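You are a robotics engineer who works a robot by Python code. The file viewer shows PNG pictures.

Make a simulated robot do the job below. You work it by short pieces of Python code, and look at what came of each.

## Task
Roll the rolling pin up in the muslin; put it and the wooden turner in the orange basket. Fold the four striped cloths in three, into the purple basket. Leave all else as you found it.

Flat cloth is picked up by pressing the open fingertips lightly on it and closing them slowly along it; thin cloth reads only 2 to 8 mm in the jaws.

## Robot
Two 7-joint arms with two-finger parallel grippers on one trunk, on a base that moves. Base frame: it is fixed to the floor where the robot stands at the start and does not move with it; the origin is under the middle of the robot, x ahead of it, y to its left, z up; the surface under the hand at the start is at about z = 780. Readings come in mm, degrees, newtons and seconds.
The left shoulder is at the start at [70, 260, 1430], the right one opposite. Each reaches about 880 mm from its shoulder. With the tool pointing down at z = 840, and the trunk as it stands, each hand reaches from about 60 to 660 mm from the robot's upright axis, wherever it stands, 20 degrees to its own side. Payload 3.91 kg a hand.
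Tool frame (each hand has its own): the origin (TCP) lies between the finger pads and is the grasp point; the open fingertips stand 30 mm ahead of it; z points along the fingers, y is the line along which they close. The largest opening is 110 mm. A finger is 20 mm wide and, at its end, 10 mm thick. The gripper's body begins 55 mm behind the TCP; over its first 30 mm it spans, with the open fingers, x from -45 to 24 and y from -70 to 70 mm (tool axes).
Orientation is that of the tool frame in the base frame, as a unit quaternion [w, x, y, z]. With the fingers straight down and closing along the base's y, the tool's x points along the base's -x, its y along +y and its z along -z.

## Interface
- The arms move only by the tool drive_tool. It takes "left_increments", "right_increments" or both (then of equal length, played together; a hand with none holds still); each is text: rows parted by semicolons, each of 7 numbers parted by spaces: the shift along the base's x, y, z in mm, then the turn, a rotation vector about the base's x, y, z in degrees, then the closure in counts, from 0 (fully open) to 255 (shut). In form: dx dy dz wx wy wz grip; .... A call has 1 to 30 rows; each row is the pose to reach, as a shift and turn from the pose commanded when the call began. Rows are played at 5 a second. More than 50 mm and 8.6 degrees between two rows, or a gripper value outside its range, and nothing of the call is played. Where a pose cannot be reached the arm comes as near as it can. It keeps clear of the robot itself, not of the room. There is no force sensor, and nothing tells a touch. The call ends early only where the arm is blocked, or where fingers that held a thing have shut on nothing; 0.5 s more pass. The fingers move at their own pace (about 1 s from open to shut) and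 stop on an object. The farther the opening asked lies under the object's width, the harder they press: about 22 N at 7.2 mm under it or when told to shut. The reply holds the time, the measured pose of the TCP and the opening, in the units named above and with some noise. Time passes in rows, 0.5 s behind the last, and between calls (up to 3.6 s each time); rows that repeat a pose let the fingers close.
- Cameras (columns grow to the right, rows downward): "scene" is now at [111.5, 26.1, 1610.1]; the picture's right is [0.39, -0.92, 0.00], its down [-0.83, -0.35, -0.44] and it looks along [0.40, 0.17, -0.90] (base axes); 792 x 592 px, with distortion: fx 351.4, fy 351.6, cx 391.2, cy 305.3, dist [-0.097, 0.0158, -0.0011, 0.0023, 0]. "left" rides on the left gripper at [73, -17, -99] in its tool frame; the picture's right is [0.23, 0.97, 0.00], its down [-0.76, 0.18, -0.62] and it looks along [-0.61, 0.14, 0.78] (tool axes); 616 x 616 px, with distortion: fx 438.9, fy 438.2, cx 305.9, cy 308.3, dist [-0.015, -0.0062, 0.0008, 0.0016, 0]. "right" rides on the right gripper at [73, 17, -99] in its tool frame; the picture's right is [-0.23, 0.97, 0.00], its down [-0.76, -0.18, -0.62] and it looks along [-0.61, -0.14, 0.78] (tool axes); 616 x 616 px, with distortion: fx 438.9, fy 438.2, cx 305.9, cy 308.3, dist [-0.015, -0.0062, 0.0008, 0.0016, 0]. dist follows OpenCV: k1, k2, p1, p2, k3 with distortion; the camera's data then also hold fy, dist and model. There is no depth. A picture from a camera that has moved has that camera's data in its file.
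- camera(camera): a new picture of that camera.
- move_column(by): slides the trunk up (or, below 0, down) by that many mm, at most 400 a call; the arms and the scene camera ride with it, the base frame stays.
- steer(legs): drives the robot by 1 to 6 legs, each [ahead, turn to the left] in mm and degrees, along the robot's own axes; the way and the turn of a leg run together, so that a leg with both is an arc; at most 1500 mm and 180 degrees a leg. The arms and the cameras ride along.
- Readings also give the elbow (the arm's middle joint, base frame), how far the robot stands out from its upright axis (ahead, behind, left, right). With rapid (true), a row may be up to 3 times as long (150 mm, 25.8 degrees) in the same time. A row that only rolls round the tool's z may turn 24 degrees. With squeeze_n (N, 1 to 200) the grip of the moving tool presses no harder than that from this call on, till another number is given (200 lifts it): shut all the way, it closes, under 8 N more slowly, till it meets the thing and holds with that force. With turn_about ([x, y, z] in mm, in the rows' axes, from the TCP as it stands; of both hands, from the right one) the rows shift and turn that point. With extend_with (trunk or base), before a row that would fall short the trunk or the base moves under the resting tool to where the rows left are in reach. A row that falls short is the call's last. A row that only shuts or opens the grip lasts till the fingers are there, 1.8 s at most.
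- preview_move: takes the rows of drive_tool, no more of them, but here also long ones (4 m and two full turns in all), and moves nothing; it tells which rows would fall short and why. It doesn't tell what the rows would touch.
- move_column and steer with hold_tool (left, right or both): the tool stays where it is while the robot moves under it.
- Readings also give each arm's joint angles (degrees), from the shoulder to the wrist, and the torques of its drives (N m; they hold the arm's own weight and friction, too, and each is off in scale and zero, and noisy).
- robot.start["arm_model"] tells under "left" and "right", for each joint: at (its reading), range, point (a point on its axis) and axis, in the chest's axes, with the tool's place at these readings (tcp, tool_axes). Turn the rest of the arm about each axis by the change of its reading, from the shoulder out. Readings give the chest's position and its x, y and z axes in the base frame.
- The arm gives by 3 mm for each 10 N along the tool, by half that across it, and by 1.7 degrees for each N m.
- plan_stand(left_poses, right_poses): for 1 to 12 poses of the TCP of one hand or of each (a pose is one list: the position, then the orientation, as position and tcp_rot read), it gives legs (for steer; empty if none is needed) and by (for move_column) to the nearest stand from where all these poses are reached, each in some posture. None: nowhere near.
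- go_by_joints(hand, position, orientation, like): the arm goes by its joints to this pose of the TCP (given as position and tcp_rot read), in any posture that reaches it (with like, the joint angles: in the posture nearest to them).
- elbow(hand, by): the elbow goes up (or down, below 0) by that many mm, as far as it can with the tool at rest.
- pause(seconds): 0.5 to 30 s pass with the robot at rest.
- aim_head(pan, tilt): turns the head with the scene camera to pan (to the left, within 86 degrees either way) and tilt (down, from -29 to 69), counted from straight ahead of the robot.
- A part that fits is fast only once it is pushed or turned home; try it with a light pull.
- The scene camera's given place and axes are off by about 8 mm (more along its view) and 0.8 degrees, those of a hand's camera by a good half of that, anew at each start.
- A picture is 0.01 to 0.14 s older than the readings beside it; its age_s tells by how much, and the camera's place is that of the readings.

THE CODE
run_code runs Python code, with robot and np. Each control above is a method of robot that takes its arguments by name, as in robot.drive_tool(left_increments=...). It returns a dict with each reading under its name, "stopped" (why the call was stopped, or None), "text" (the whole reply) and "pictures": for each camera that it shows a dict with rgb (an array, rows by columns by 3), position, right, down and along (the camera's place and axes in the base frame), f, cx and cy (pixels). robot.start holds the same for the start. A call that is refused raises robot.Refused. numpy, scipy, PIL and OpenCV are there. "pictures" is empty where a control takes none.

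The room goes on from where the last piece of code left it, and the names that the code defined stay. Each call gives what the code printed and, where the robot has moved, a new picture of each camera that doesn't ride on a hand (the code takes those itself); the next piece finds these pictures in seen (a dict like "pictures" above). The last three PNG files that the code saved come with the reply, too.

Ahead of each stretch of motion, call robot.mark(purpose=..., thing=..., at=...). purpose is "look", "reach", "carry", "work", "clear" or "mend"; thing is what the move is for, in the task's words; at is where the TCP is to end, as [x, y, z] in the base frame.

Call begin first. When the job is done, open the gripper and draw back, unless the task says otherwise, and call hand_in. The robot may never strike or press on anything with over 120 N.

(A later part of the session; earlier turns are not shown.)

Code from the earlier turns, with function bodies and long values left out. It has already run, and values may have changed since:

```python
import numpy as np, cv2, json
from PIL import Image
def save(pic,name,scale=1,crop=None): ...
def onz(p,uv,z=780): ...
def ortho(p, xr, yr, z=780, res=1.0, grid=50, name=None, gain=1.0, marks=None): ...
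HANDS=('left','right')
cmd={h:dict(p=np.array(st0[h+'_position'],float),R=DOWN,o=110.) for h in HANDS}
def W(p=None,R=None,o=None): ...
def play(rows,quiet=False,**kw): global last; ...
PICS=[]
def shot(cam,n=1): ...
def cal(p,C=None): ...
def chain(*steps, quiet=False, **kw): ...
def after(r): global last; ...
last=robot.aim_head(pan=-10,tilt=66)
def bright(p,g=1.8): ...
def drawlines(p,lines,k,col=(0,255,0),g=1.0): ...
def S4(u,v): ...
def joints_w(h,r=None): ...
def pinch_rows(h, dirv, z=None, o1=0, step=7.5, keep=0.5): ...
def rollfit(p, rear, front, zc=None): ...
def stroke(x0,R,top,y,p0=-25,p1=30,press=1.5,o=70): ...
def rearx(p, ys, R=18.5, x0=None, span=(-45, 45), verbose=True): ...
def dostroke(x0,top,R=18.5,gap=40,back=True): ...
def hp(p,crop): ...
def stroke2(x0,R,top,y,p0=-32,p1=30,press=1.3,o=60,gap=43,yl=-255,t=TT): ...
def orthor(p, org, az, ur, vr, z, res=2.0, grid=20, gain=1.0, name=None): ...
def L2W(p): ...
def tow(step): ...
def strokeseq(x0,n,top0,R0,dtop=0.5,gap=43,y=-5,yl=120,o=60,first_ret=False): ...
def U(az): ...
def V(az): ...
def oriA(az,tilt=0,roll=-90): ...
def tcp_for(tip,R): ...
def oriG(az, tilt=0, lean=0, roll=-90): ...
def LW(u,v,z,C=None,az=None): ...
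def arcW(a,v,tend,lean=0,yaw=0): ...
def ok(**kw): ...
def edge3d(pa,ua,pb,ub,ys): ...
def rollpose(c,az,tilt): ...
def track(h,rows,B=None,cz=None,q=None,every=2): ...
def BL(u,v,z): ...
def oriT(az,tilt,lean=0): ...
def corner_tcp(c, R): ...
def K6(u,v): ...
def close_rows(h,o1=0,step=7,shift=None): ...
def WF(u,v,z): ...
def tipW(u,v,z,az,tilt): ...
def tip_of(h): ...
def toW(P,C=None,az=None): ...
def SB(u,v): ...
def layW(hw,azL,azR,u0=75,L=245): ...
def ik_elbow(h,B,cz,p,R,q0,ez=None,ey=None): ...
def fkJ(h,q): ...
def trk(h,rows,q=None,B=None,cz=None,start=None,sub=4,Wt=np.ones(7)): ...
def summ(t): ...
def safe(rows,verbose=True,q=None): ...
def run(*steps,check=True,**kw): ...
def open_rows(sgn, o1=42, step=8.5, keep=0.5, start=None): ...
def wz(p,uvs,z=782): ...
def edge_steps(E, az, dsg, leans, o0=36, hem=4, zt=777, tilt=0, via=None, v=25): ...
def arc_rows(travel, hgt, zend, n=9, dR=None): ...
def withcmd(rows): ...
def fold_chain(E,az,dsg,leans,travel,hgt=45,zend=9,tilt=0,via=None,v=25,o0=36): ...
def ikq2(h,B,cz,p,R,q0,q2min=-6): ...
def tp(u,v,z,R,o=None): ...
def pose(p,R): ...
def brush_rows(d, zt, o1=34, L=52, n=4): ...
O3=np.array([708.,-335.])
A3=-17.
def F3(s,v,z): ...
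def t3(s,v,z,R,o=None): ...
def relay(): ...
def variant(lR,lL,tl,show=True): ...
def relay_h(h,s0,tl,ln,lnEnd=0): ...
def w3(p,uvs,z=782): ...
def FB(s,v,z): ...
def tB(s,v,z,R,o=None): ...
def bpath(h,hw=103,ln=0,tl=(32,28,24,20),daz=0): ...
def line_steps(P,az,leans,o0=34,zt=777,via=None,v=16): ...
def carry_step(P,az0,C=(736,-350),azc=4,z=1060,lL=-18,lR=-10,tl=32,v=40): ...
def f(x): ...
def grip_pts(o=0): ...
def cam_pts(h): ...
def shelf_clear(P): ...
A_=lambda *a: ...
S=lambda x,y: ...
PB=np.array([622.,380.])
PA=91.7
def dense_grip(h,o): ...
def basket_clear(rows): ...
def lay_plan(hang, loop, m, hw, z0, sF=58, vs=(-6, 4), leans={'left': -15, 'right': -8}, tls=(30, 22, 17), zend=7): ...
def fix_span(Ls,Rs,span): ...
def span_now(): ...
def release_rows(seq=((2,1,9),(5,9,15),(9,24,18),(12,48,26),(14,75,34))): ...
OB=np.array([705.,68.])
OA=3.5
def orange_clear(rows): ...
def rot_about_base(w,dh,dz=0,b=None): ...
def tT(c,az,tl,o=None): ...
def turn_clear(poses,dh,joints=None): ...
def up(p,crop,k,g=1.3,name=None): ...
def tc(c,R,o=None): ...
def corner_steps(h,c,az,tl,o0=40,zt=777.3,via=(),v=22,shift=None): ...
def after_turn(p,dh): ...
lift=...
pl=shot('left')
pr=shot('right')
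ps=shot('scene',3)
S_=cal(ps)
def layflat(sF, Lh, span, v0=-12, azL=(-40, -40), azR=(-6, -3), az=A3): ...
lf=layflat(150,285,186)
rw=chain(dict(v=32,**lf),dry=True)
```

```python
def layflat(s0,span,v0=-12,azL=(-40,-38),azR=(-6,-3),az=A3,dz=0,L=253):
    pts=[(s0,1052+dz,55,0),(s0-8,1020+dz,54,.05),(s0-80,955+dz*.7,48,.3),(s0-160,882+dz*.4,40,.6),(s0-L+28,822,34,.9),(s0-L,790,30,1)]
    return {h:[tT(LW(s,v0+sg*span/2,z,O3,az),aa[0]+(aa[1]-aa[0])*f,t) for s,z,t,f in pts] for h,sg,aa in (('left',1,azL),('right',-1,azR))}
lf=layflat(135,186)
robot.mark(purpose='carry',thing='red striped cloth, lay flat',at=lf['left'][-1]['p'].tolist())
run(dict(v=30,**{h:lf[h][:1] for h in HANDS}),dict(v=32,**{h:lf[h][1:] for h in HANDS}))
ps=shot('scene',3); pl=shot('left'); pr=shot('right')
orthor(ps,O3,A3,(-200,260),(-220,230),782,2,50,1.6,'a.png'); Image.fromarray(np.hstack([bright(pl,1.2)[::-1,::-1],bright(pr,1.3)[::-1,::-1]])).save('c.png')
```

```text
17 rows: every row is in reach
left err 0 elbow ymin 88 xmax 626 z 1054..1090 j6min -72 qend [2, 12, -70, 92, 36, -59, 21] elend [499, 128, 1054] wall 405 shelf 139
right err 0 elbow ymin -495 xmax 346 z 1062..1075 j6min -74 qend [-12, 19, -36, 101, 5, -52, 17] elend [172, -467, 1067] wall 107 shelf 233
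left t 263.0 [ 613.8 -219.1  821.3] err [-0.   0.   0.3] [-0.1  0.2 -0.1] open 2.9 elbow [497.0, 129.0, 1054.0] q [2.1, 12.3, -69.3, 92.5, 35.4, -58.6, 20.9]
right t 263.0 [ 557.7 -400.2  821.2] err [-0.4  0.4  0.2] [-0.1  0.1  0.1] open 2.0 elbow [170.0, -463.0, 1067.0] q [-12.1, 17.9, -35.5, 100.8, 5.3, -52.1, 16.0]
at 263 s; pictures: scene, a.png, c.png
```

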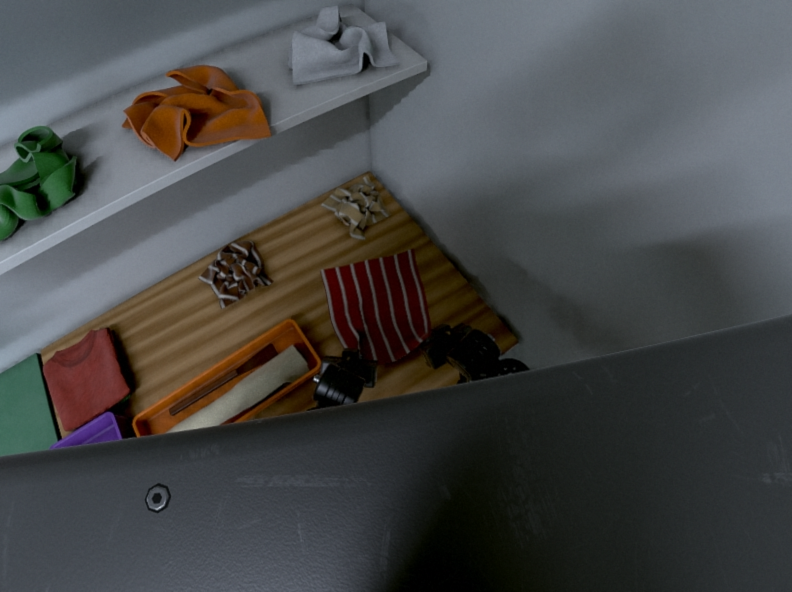

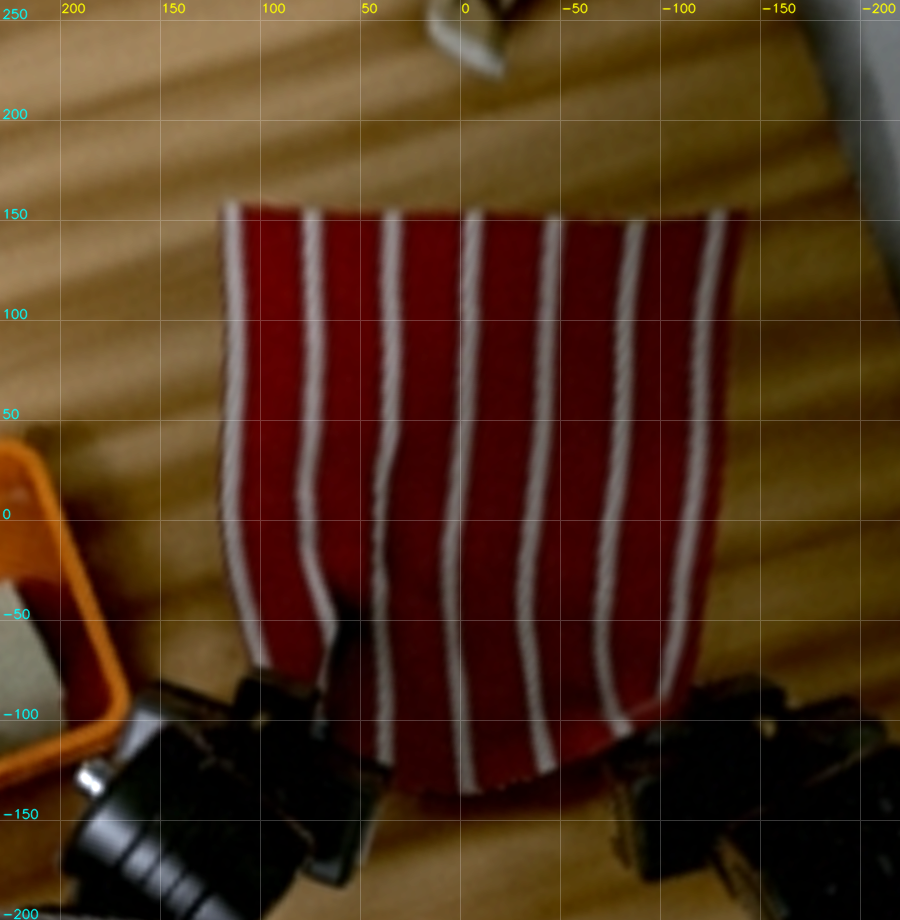

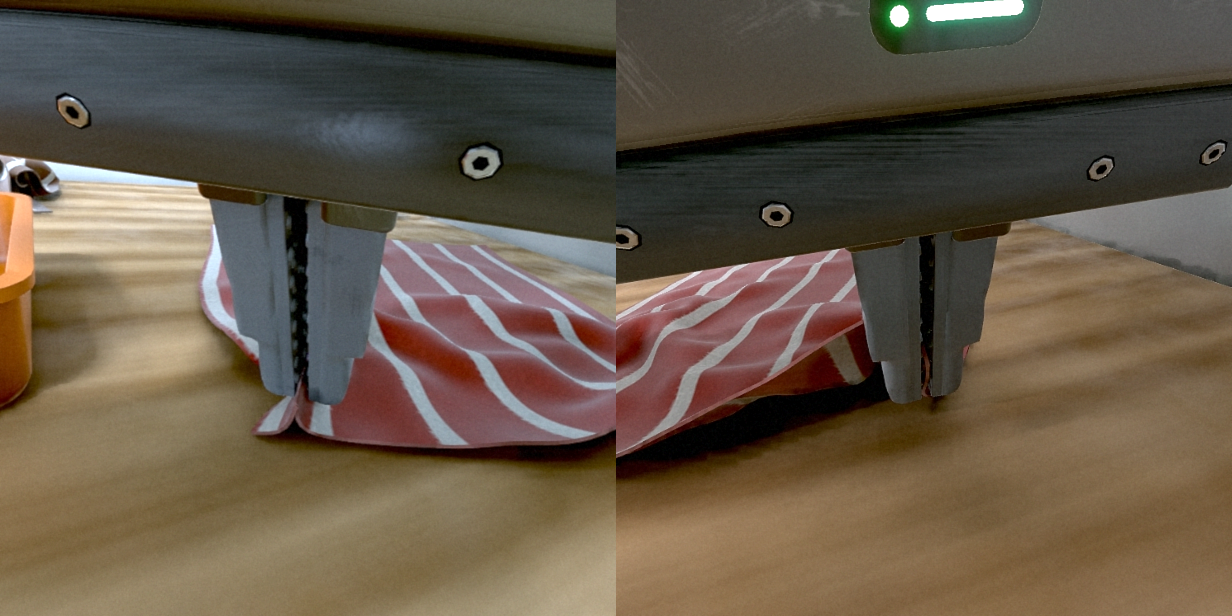

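```python
def release_flat(dzs={'left':-10,'right':-4},extra={'left':(0,0),'right':(-8,-8)},o1={'left':40,'right':40},az=A3):
    dn={h:dict(p=cmd[h]['p']+[0,0,dzs[h]]+U(az)*extra[h][0]+V(az)*extra[h][1],R=cmd[h]['R'],o=0) for h in HANDS}
    op={}
    for h,sg in (('left',1),('right',-1)): op.update(open_rows({h:sg*V(az)},o1[h],step=o1[h]/4-0.0 if False else o1[h]/4+0.01,start=dn))
    return [dict(left=[W(dn['left']['p'])],right=[W(dn['right']['p'])],v=10,ease=False,segrows=[1.0]),('rows',op)],{h:op[h][-1] for h in HANDS}
def to_line(end,s,vL,vR,az=A3,lL=-3,lR=0,z=815,midL=(16,-8,-45),midR=(17,6,-45)):
    out={}
    for h,v,ln,m in (('left',vL,lL,midL),('right',vR,lR,midR)):
        R=oriG(az,0,ln); p=tcp_for(LW(s,v,z,O3,az),R); p1=end[h]['p']+[0,0,24]+U(az)*6
        out[h]=[W(p1),W((p1+p)/2+[0,0,8],oriG(az,*m),38),W(p,R,38)]
    return dict(v=28,wv=8.4,**out)
st,end=release_flat(); tl_=to_line(end,-38,96,-100)
rw=chain(*st,tl_,dry=True); print(safe(rw),orange_clear(rw))
sl=line_steps({'left':F3(-38,96,0),'right':F3(-38,-100,0)},A3,{'left':-2,'right':0},o0=38)
rw=chain(*st,tl_,*sl,dry=True); safe(rw)
```

```text
20 rows: every row is in reach
left err 0 elbow ymin 13 xmax 524 z 1052..1064 j6min -88 qend [10, -5, -19, 79, -42, -88, -23] elend [524, 13, 1064] wall 370 shelf 235
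right err 0 elbow ymin -481 xmax 340 z 1050..1074 j6min -91 qend [8, -3, -24, 83, 28, -91, 81] elend [340, -392, 1059] wall 126 shelf 280
True {'left': 6.9, 'right': 202.8}
32 rows: every row is in reach
left err 0 elbow ymin 13 xmax 548 z 1052..1068 j6min -88 qend [13, -2, -28, 70, -36, -80, -21] elend [548, 22, 1068] wall 366 shelf 235
right err 0 elbow ymin -481 xmax 347 z 1050..1074 j6min -91 qend [7, -6, -19, 75, 25, -83, 79] elend [347, -376, 1061] wall 126 shelf 280
at 263 s; pictures: scene
```

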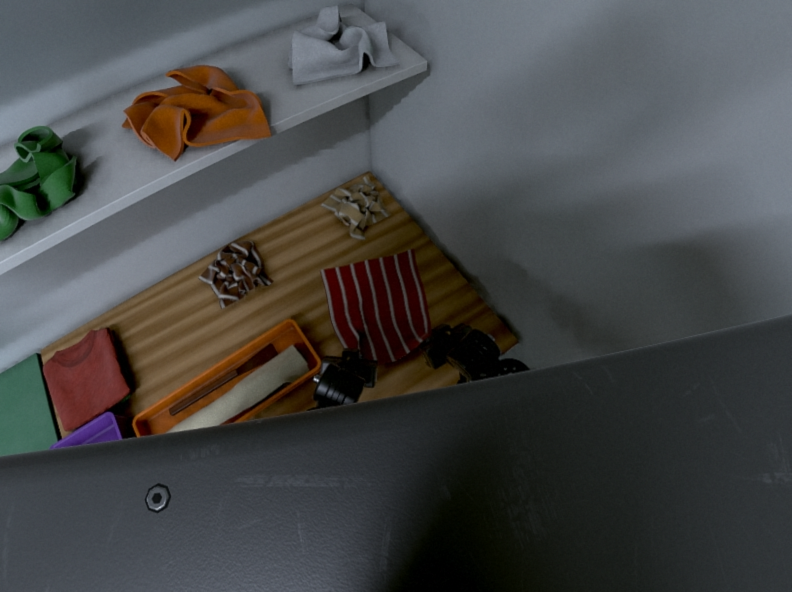

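```python
def orange_clear(rows,detail=False):
    out={}
    for h,rs in rows.items():
        m=1e9
        for i,w in enumerate(rs):
            Pw=w['p']+w['R'].apply(dense_grip(h,w['o'] or 0)); P=toW(Pw,OB,OA)
            d=np.hypot(np.hypot(np.maximum(np.abs(P[:,0])-77,0),np.maximum(np.abs(P[:,1])-220,0)),np.maximum(P[:,2]-822,0))
            d2=np.hypot(np.hypot(np.maximum(np.abs(P[:,0]+40)-32,0),np.maximum(np.abs(P[:,1]-8)-188,0)),np.maximum(P[:,2]-848,0))
            d=np.minimum(d,d2)
            if d.min()<m: m=d.min(); wh=(i,Pw[d.argmin()].round())
        out[h]=round(float(m),1)
        if detail: print(h,wh)
    return out
rw=chain(*st,tl_,dry=True); print(orange_clear(rw,True))
ortho(cal(ps),(560,840),(-260,0),822,3,20,'a.png',1.6);
```

```text
20 rows: every row is in reach
left (4, array([ 634., -161.,  823.]))
right (15, array([ 622., -322.,  938.]))
{'left': 9.0, 'right': 202.8}
at 263 s; pictures: scene, a.png
```

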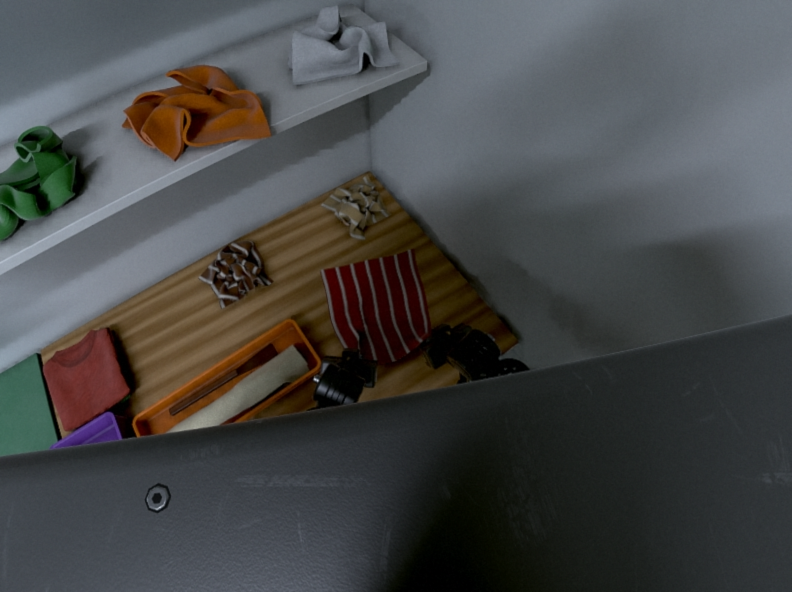

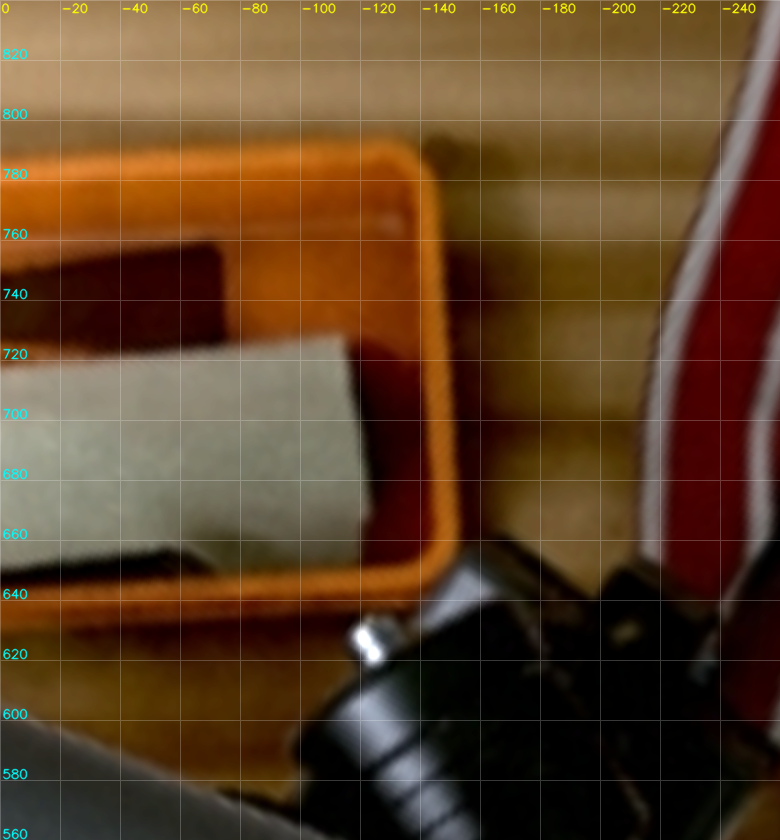

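```python
st,end=release_flat(o1={'left':32,'right':40}); tl_=to_line(end,-38,96,-100)
print(orange_clear(chain(*st,tl_,dry=True)))
robot.mark(purpose='clear',thing='red striped cloth',at=end['left']['p'].tolist())
run(*st)
robot.mark(purpose='reach',thing='red striped cloth, one-third line',at=tl_['left'][-1]['p'].tolist())
run(tl_)
def look_flat():
    global ps,pl,pr
    ps=shot('scene',3); pl=shot('left',2); pr=shot('right',2)
    orthor(ps,O3,A3,(-200,260),(-220,230),782,2,50,1.7,'a.png')
    a=orthor(pl,O3,A3,(-170,110),(20,170),782,3.4,20,1.2); c=orthor(pr,O3,A3,(-170,110),(-170,-20),782,3.4,20,1.4)
    Image.fromarray(np.hstack([a,c])).save('b.png'); Image.fromarray(np.hstack([bright(pl,1.2),bright(pr,1.3)])).save('c.png')
look_flat()
```

```text
20 rows: every row is in reach
{'left': 15.3, 'right': 202.8}
5 rows: every row is in reach
left err 0 elbow ymin 126 xmax 498 z 1054..1056 j6min -57 qend [1, 14, -67, 91, 32, -56, 23] elend [498, 139, 1056] wall 435 shelf 391
right err 0 elbow ymin -478 xmax 162 z 1070..1073 j6min -51 qend [-13, 21, -32, 101, 0, -50, 20] elend [160, -478, 1073] wall 129 shelf 469
left t 264.3 [ 622.9 -207.8  812.5] err [-0.8 -1.3  1.5] [-0.2  0.  -0.1] open 31.5 elbow [497.0, 139.0, 1055.0] q [1.4, 13.6, -66.9, 91.7, 31.9, -56.5, 22.6]
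right t 264.3 [ 546.7 -426.   816.9] err [-0.4 -0.1 -0.1] [-0. -0.  0.] open 40.2 elbow [160.0, -478.0, 1073.0] q [-13.1, 20.5, -32.0, 100.7, -0.3, -49.9, 19.7]
15 rows: every row is in reach
left err 0 elbow ymin 13 xmax 523 z 1052..1064 j6min -88 qend [10, -5, -19, 79, -41, -88, -24] elend [523, 13, 1064] wall 370 shelf 235
right err 0 elbow ymin -480 xmax 340 z 1050..1073 j6min -91 qend [8, -3, -24, 83, 28, -91, 81] elend [340, -392, 1059] wall 127 shelf 280
left t 267.9 [ 699.1 -231.3  845.1] err [-1.1 -0.7  0.1] [ 0.1  0.1 -0.2] open 37.8 elbow [523.0, 12.0, 1064.0] q [9.9, -5.5, -19.3, 79.0, -41.4, -88.7, -23.5]
right t 267.9 [ 642.1 -420.4  845.5] err [-0.3 -0.9  0.5] [ 0.1 -0.2  0. ] open 40.2 elbow [340.0, -392.0, 1058.0] q [7.6, -2.7, -24.1, 83.4, 29.1, -91.5, 79.7]
at 268 s; pictures: scene, a.png, b.png, c.png
```

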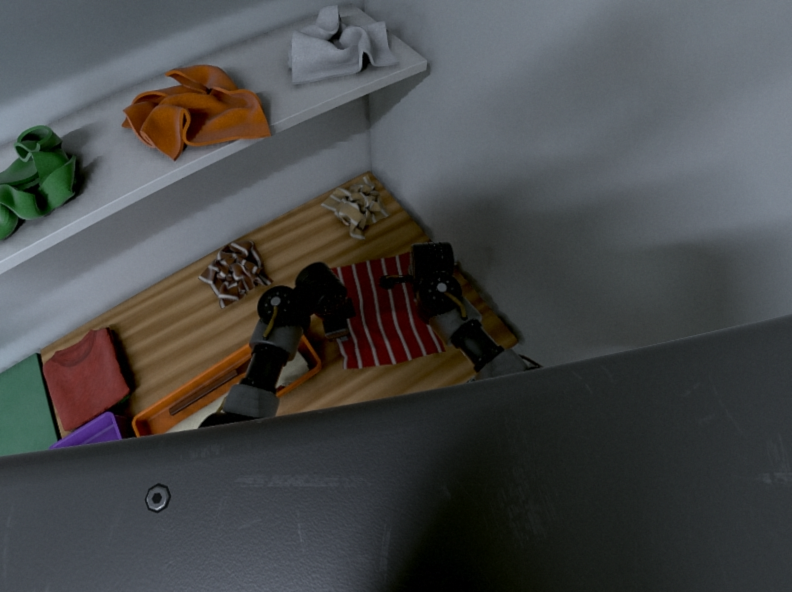

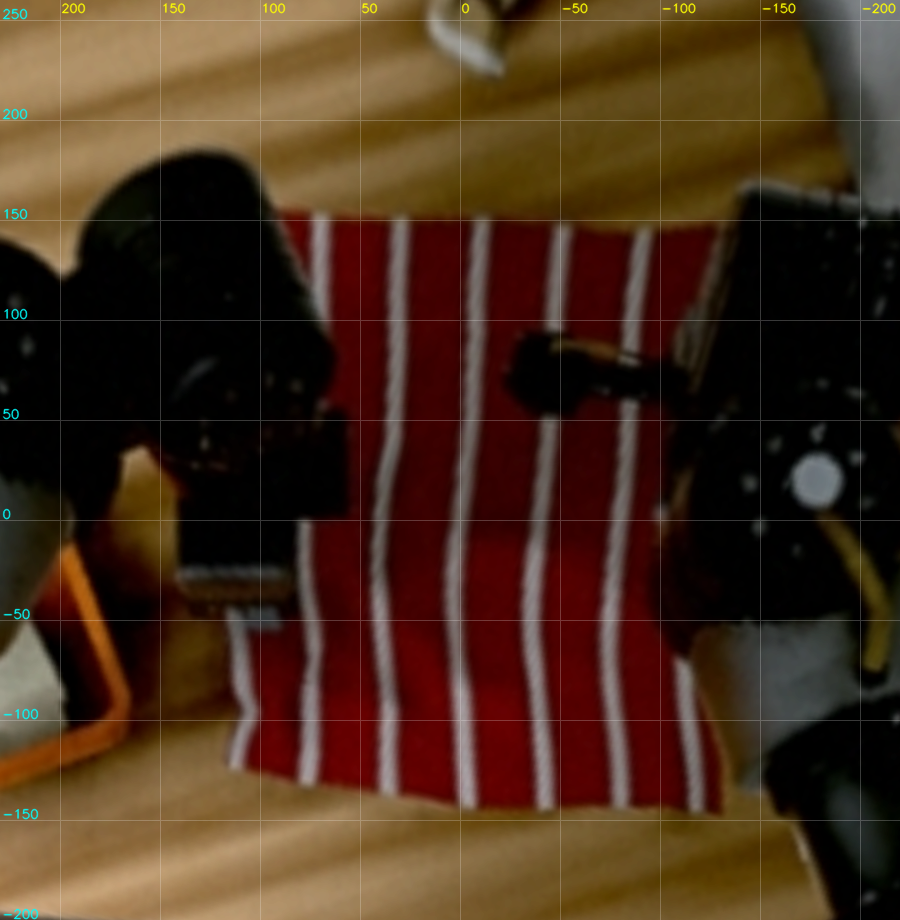

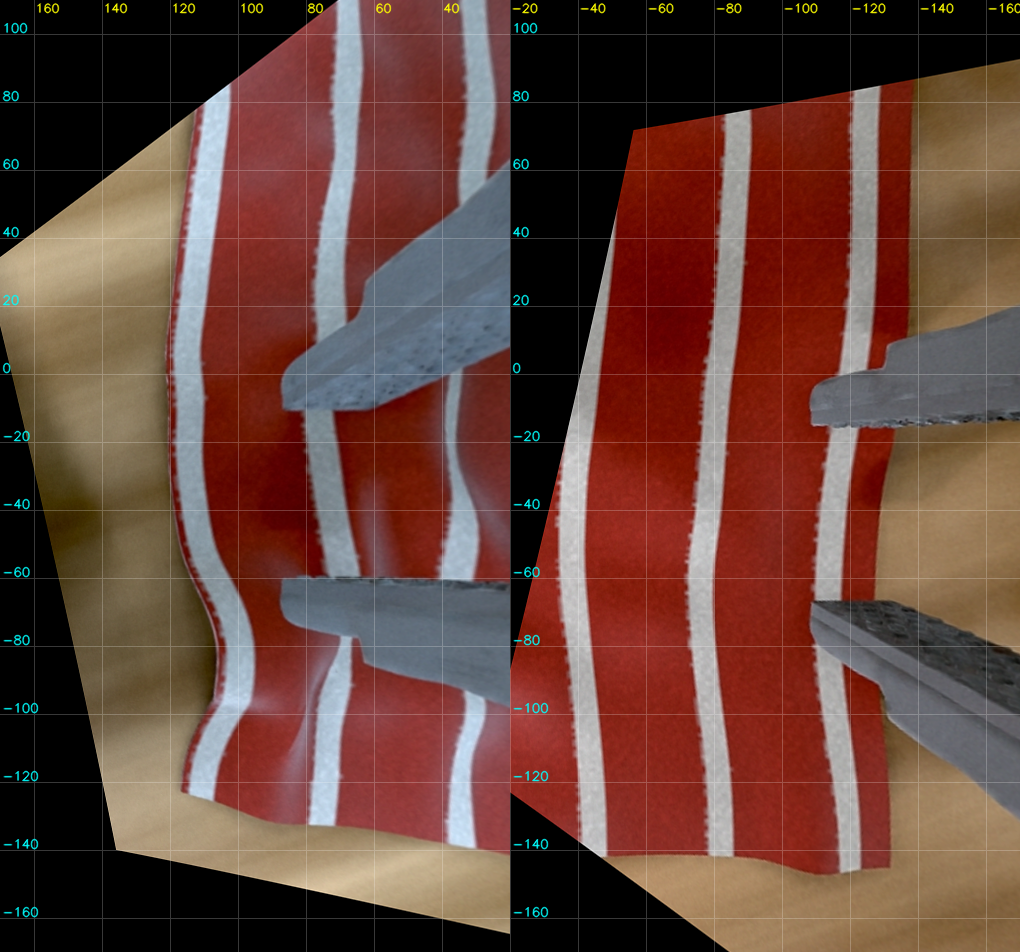

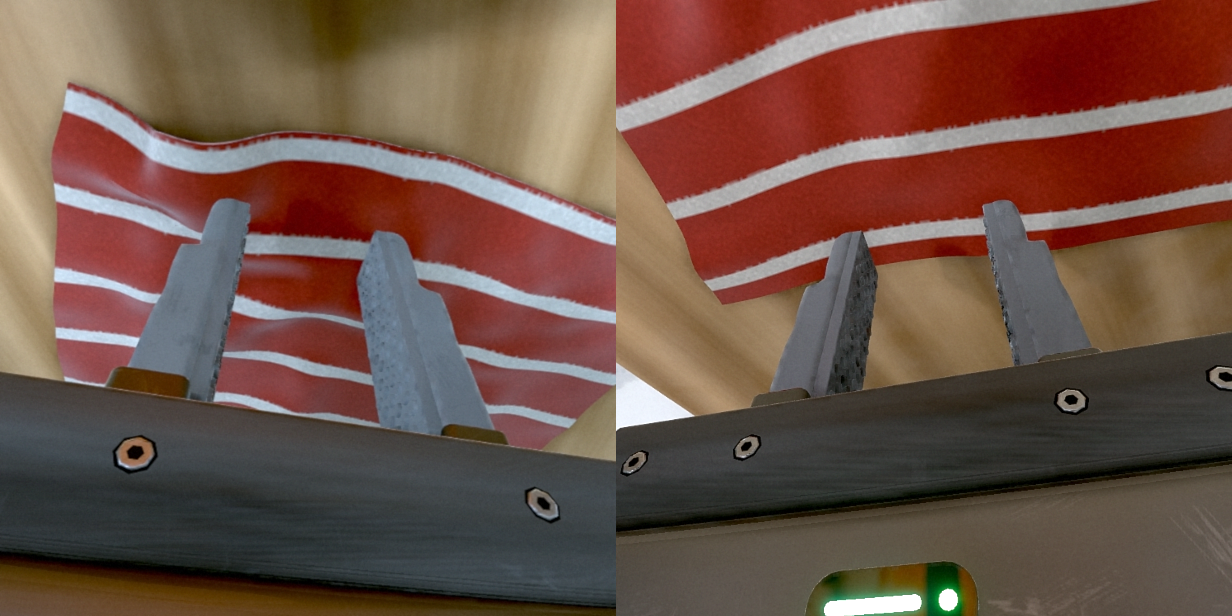

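```python
P3={'left':F3(-41,95,0),'right':F3(-52,-104,0)}
sl=line_steps(P3,A3-3,{'left':-2,'right':0},o0=38,zt=777.3)
robot.mark(purpose='reach',thing='red striped cloth, one-third line',at=sl[1][1]['left'][-1]['p'].tolist())
try: r=run(*sl)
except RuntimeError as e: print(e)
pl=shot('left'); pr=shot('right'); Image.fromarray(np.hstack([bright(pl,1.2),bright(pr,1.3)])).save('c.png')
def carry2(hw,z=1052,s=35,v0=0,tl=32,lL=-11,lR=9,az=A3+3):
    out={}
    t0={h:cmd[h]['p']+cmd[h]['R'].apply([0,0,30]) for h in HANDS}
    for h,sg,ln in (('left',1,lL),('right',-1,lR)):
        e=LW(0,sg*hw,z,F3(s,v0,0),az); ws=[]
        for f,zz,t in ((0.03,800,1),(0.45,915,tl*0.55),(1,z,tl)):
            c=t0[h]+(e-t0[h])*f; c[2]=zz; ws.append(tc(c,oriG(A3-3+(az-A3+3)*f,t,ln*t/tl)))
        out[h]=ws
    return dict(v=38,**out)
cs=carry2(99.5); rw=chain(cs,dry=True); print(safe(rw),turn_clear({h:cs[h][-1] for h in HANDS},86))
```

```text
12 rows: every row is in reach
left err 0 elbow ymin 14 xmax 546 z 1064..1067 j6min -88 qend [13, -2, -28, 71, -37, -80, -23] elend [546, 22, 1067] wall 366 shelf 239
right err 0 elbow ymin -391 xmax 336 z 1056..1058 j6min -91 qend [6, -5, -20, 78, 28, -84, 80] elend [333, -375, 1057] wall 173 shelf 287
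left t 275.7 [ 696.6 -231.5  811.7] err [-0.3 -0.3  4.1] [-0.  -0.2 -0.2] open 6.4 elbow [546.0, 22.0, 1067.0] q [12.8, -2.2, -27.6, 71.5, -37.9, -80.9, -22.8]
right t 275.7 [ 628.5 -419.2  811.1] err [0.6 0.1 3.8] [ 0.1 -0.2  0.3] open 7.3 elbow [333.0, -376.0, 1057.0] q [5.6, -5.0, -20.0, 78.5, 28.8, -84.6, 79.1]
9 rows: every row is in reach
left err 0 elbow ymin 8 xmax 542 z 1057..1066 j6min -100 qend [9, -7, -18, 121, -42, -100, -28] elend [514, 8, 1063] wall 363 shelf 199
right err 0 elbow ymin -409 xmax 352 z 1053..1062 j6min -99 qend [10, -1, -21, 121, 30, -99, 72] elend [352, -408, 1062] wall 147 shelf 268
True 53
at 276 s; pictures: scene, c.png
```

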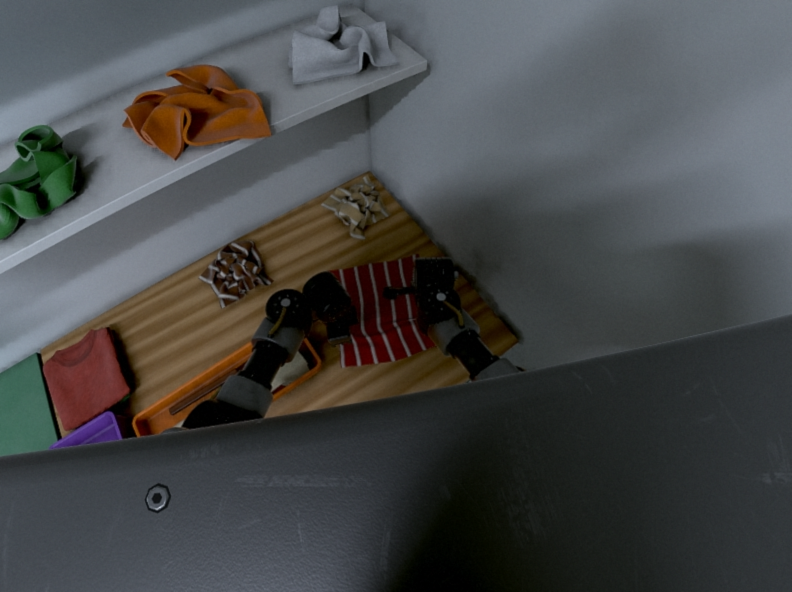

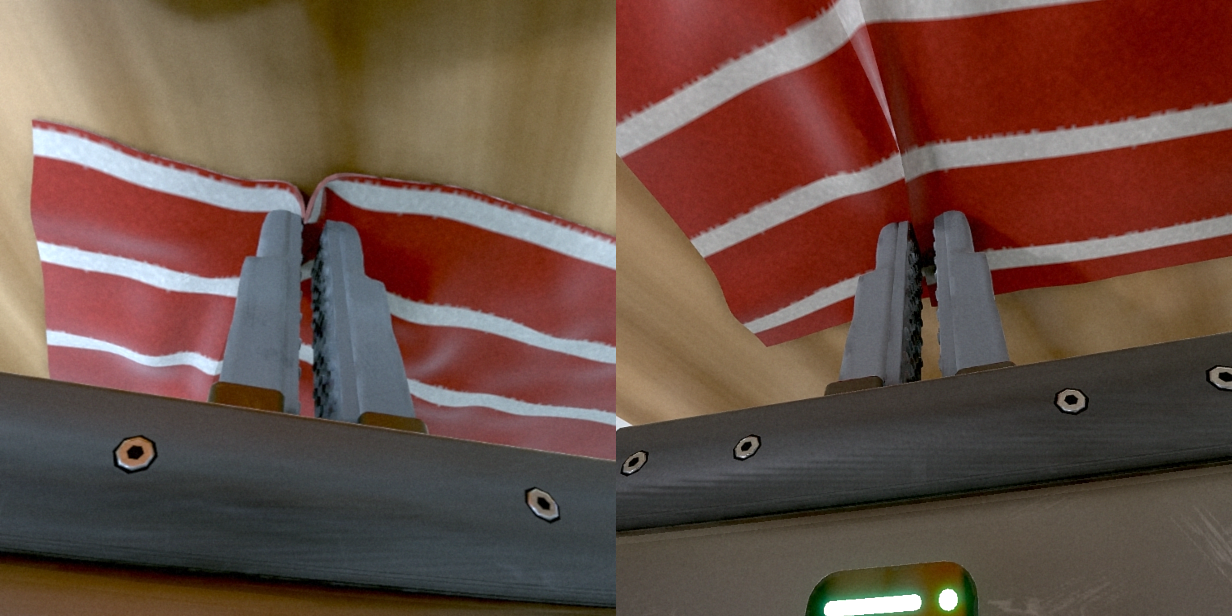

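```python
robot.mark(purpose='work',thing='red striped cloth, first fold',at=cs['left'][-1]['p'].tolist())
try: r=play({h:[dict(p=np.r_[cmd[h]['p'][:2],z],R=cmd[h]['R'],o=0) for z in (810.3,813.5)] for h in HANDS})
except RuntimeError as e: print(e); r=last
assert min(r['left_opening'],r['right_opening'])>1.0
cs=carry2(99.5); r=run(cs)
assert min(r['left_opening'],r['right_opening'])>1.0 and r['left_elbow'][2]<1200
robot.mark(purpose='carry',thing='red striped cloth to the purple basket',at=after_turn(cmd['left']['p'],86).tolist())
after(robot.steer(legs=[[0,86]]))
ps=shot('scene',3); pl=shot('left'); pr=shot('right'); save(bright(ps,1.6),'a.png',5,(290,170,490,340))
Image.fromarray(np.hstack([bright(pl,1.2),bright(pr,1.3)])).save('c.png')
print([toW(cmd[h]['p']+cmd[h]['R'].apply([0,0,30]),PB,PA).round() for h in HANDS])
```

```text
!! t: 276.7
left_position: [696.2, -231.3, 814.1]
left_tcp_rot: [0.01, 0.82, 0.573, -0.013]
left_opening: 0.0
left_joint angles: [12.4, -2.3, -26.9, 72.4, -38.4, -81.8, -22.8]
left_joint torques: [17.15, -3.79, 0.9, 5.28, 0.03, 0.3, -0.17]
left_elbow: [543.0, 22.0, 1066.0]
right_position: [627.9, -419.5, 813.8]
right_tcp_rot: [-0.001, 0.818, 0.575, 0.001]
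right_opening: 2.3
right_joint angles: [5.4, -4.6, -20.7, 79.4, 29.3, -85.4, 79.3]
right_joint torques: [9.56, -3.26, -0.16, 7.04, 0.16, 0.06, 0.16]
right_elbow: [332.0, -377.0, 1057.0]
left joints allow a turn about the tool's z of: [260.0, -120.0]
right joints allow a turn about the tool's z of: [40.0, -360.0]
trunk travel left (down, up): [-939.0, 1.0]
robot x, y, heading: [293.4, -120.1, -22.3]
stands out: [480.0, 280.0, 320.0, 320.0]
chest position: [290.8, -123.6, 1428.5]
chest axes: [[0.9247, -0.3808, 0.0], [0.3808, 0.9247, 0.0], [0.0, 0.0, 1.0]]
head pan, tilt: [-10.1, 65.9]
stopped in row 2 (left hand): the held thing left the tool; the commanded pose is now the measured one
move fell short
Traceback (most recent call last):
  File "code160", line 4, in <module>
    assert min(r['left_opening'],r['right_opening'])>1.0
           ^^^^^^^^^^^^^^^^^^^^^^^^^^^^^^^^^^^^^^^^^^^^^
AssertionError
at 277 s; pictures: scene
```

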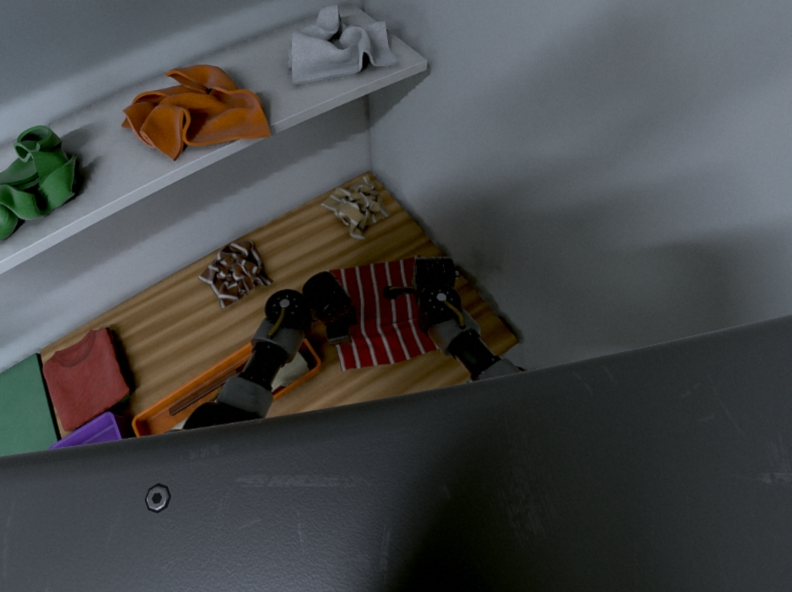

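```python
plprev=[p for p in PICS if p['cam']=='left'][-2]; plp=[p for p in PICS if p['cam']=='left'][-1]
pl=shot('left',2); ps=shot('scene',3)
Image.fromarray(np.hstack([orthor(p,O3,A3,(-170,110),(40,150),782,3.4,20,1.2) for p in (plprev,plp,pl)])).save('a.png'); save(bright(pl,1.2),'b.png',1.5)
orthor(ps,O3,A3,(-200,260),(-220,230),782,2,50,1.7,'c.png');
```

```text
at 277 s; pictures: a.png, b.png, c.png
```

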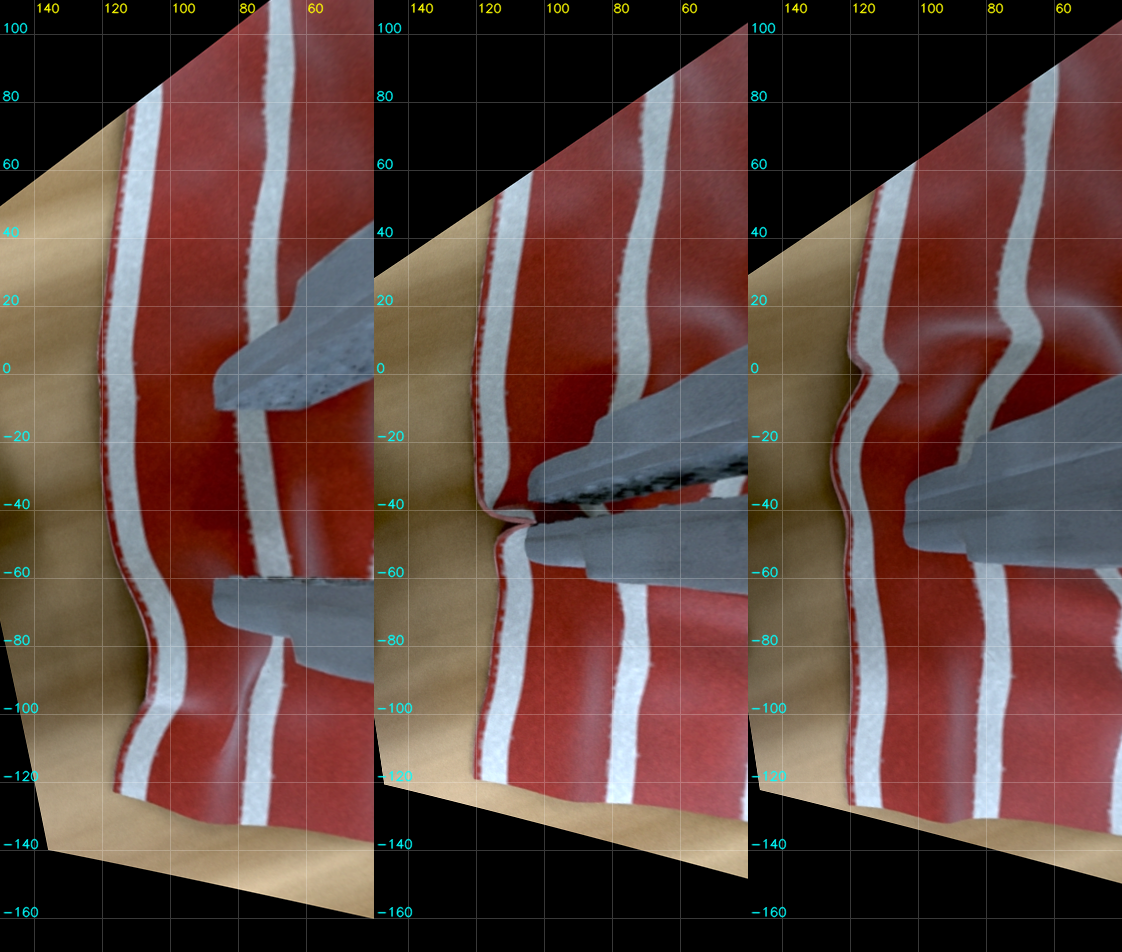

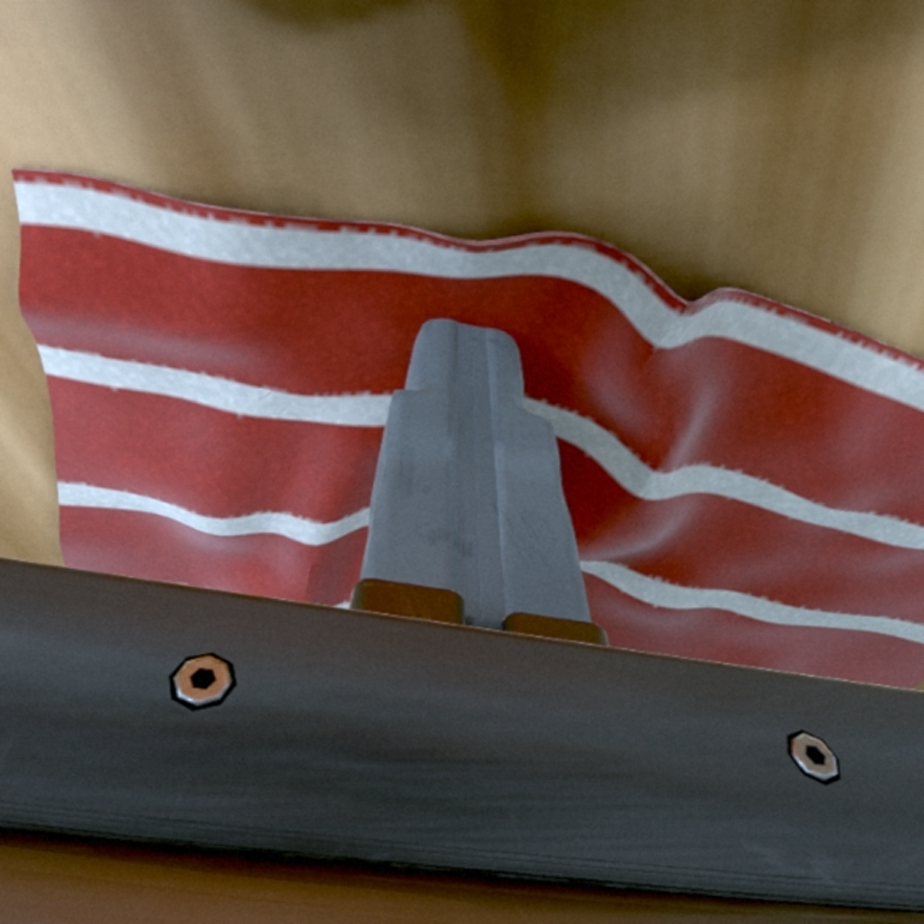

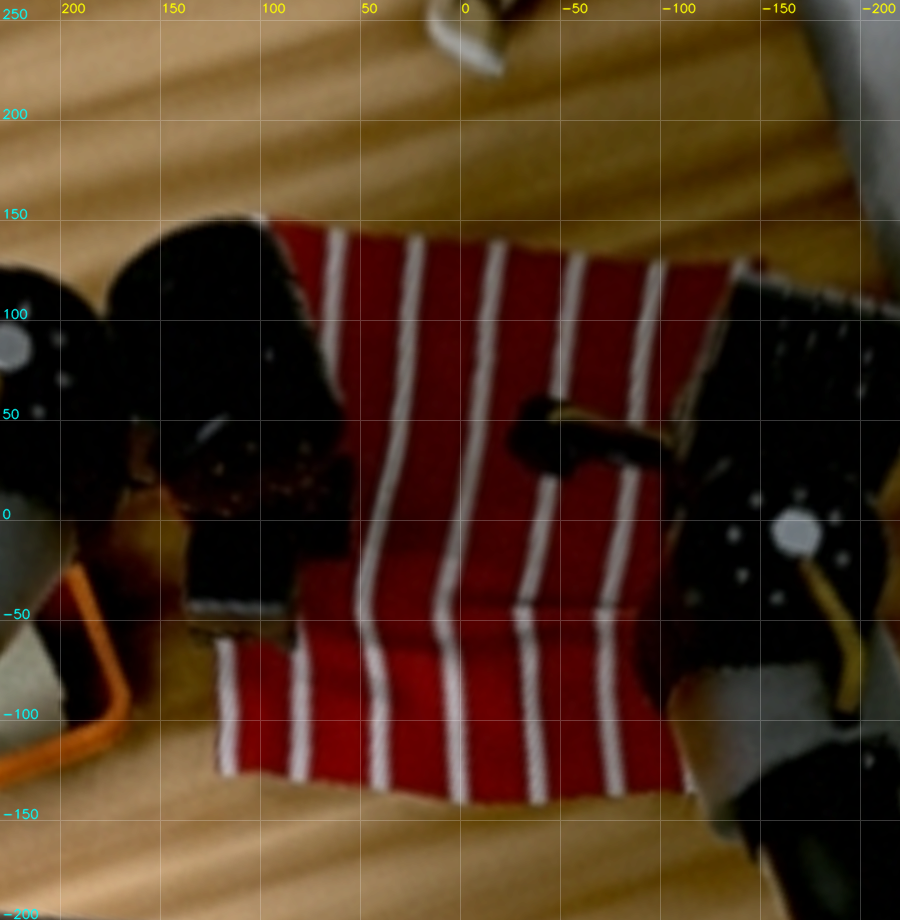

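```python
def line_steps(P,az,leans,o0=40,zt=777.3,via=None,v=16,keep=0.5,rise=0.8):
    Rs={h:oriG(az,0,leans[h]) for h in P}; T={}
    for h in P:
        c=np.array(P[h],float); c[2]=0; T[h]=tcp_for(c,Rs[h]); T[h][2]=corner_tcp([0,0,zt],Rs[h])[2]
    n=int(np.ceil(o0/7.0))
    pr_={h:[dict(p=T[h]+U(az)*keep*(o0-max(o0*(1-i/n),3))+[0,0,rise*(i/n)**2],R=Rs[h],o=o0*(1-i/n)) for i in range(1,n+1)] for h in P}
    a={h:(via[h] if via else [])+[W(T[h]+[0,0,14],Rs[h],o0),W(T[h],Rs[h],o0)] for h in P}
    return [dict(v=v,wv=8.3,**a),('rows',pr_),('wait',2)]
sl=line_steps({'left':F3(-39,97,0)},A3-3,{'left':-1},o0=42,via={'left':[W(cmd['left']['p']+[0,0,9],None,12)]},v=14); sl[0]['segrows']=[1,1.5,1.5]
robot.mark(purpose='mend',thing='red striped cloth, one-third line',at=sl[1][1]['left'][-1]['p'].tolist())
try: r=run(*sl)
except RuntimeError as e: print(e)
pl=shot('left'); save(bright(pl,1.2),'b.png',1.5)
```

```text
13 rows: every row is in reach
left err 0 elbow ymin 11 xmax 565 z 1065..1074 j6min -84 qend [16, -2, -28, 66, -37, -79, -24] elend [565, 11, 1074] wall 357 shelf 246
left t 279.4 [ 716.9 -237.2  811.5] err [-0.7 -0.2  3.2] [-0.1 -0.1  0.1] open 4.5 elbow [563.0, 11.0, 1074.0] q [16.1, -2.6, -27.6, 67.1, -37.2, -80.1, -23.4]
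at 279 s; pictures: scene, b.png
```

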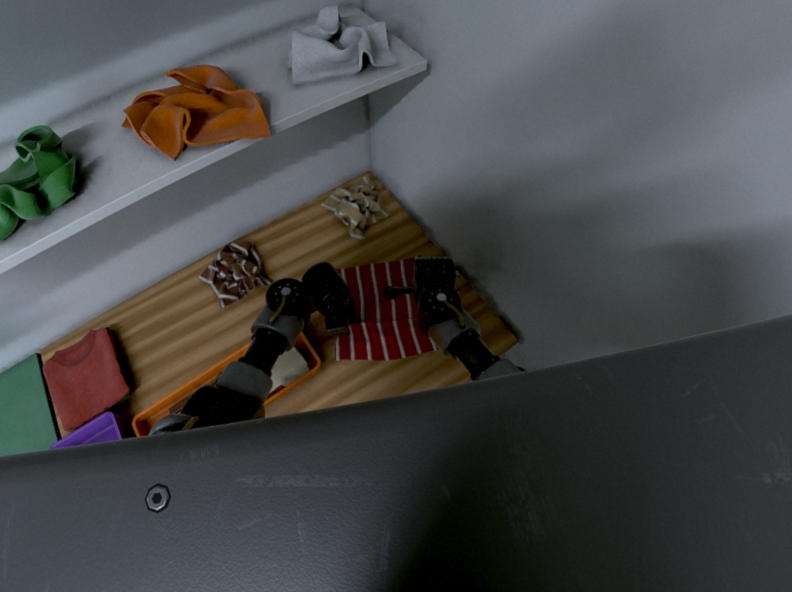

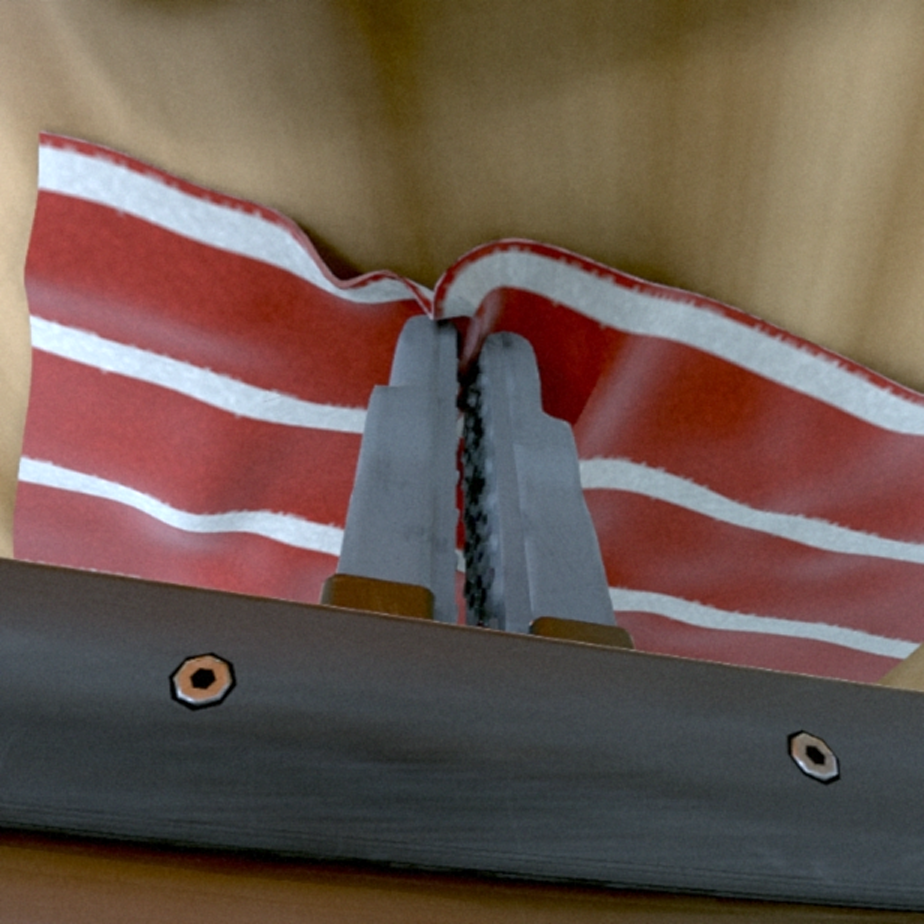

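```python
def ease_rows(hs,az):
    return {h:[dict(p=np.r_[(cmd[h]['p']+U(az)*d)[:2],z],R=cmd[h]['R'],o=0) for d,z in ((3,809.2),(6,810.5),(8,814))] for h in hs}
robot.mark(purpose='work',thing='red striped cloth, first fold',at=cs['left'][-1]['p'].tolist())
try: r=play(ease_rows(['left'],A3-3))
except RuntimeError as e: print(e); r=last
assert min(r['left_opening'],r['right_opening'])>1.0
cs=carry2(100); r=run(cs)
assert min(r['left_opening'],r['right_opening'])>1.0 and r['left_elbow'][2]<1200
robot.mark(purpose='carry',thing='red striped cloth to the purple basket',at=after_turn(cmd['left']['p'],86).tolist())
after(robot.steer(legs=[[0,86]]))
ps=shot('scene',3); pl=shot('left'); pr=shot('right'); save(bright(ps,1.6),'a.png',5,(290,170,490,340))
Image.fromarray(np.hstack([bright(pl,1.2),bright(pr,1.3)])).save('c.png')
print([toW(cmd[h]['p']+cmd[h]['R'].apply([0,0,30]),PB,PA).round() for h in HANDS])
```

```text
left t 280.7 [ 725.4 -239.8  814.3] err [ 0.3 -0.1  0.3] [ 0. -0.  0.] open 2.2 elbow [569.0, 7.0, 1076.0] q [17.1, -3.0, -26.9, 66.2, -37.4, -80.2, -23.8]
9 rows: every row is in reach
left err 0 elbow ymin 5 xmax 563 z 1059..1074 j6min -101 qend [9, -7, -17, 121, -43, -101, -28] elend [512, 5, 1063] wall 352 shelf 191
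right err 0 elbow ymin -411 xmax 352 z 1052..1062 j6min -99 qend [10, -1, -21, 121, 30, -99, 72] elend [352, -411, 1062] wall 146 shelf 268
left t 283.0 [ 752.2 -238.6 1077.2] err [0.3 0.3 0.2] [-0.1 -0.1 -0. ] open 2.2 elbow [512.0, 7.0, 1063.0] q [8.6, -6.9, -17.8, 121.3, -41.9, -100.5, -28.0]
right t 283.0 [ 700.4 -443.3 1077.3] err [-0.5 -0.3  0.2] [0.3 0.  0.1] open 2.3 elbow [352.0, -411.0, 1062.0] q [10.3, -1.0, -21.1, 121.1, 31.0, -99.3, 71.6]
None base [ 291.  -123.6   65.9] 1428.6 [289.0, -119.0, 65.9] out [530.0, 280.0, 320.0, 320.0]
left t 287.4 [ 419.4  333.7 1077.2] err [0. 0. 0.] [0. 0. 0.] open 2.2 elbow [167.0, 101.0, 1063.0] q [8.5, -7.0, -17.8, 121.4, -41.9, -100.5, -28.2]
right t 287.4 [ 622.9  277.  1077.4] err [0. 0. 0.] [0. 0. 0.] open 2.3 elbow [580.0, -70.1, 1062.0] q [10.4, -1.0, -21.0, 121.0, 31.0, -99.2, 71.6]
[array([ -27.,  194., 1052.]), array([ -87.,    2., 1052.])]
at 288 s; pictures: scene, a.png, c.png
```

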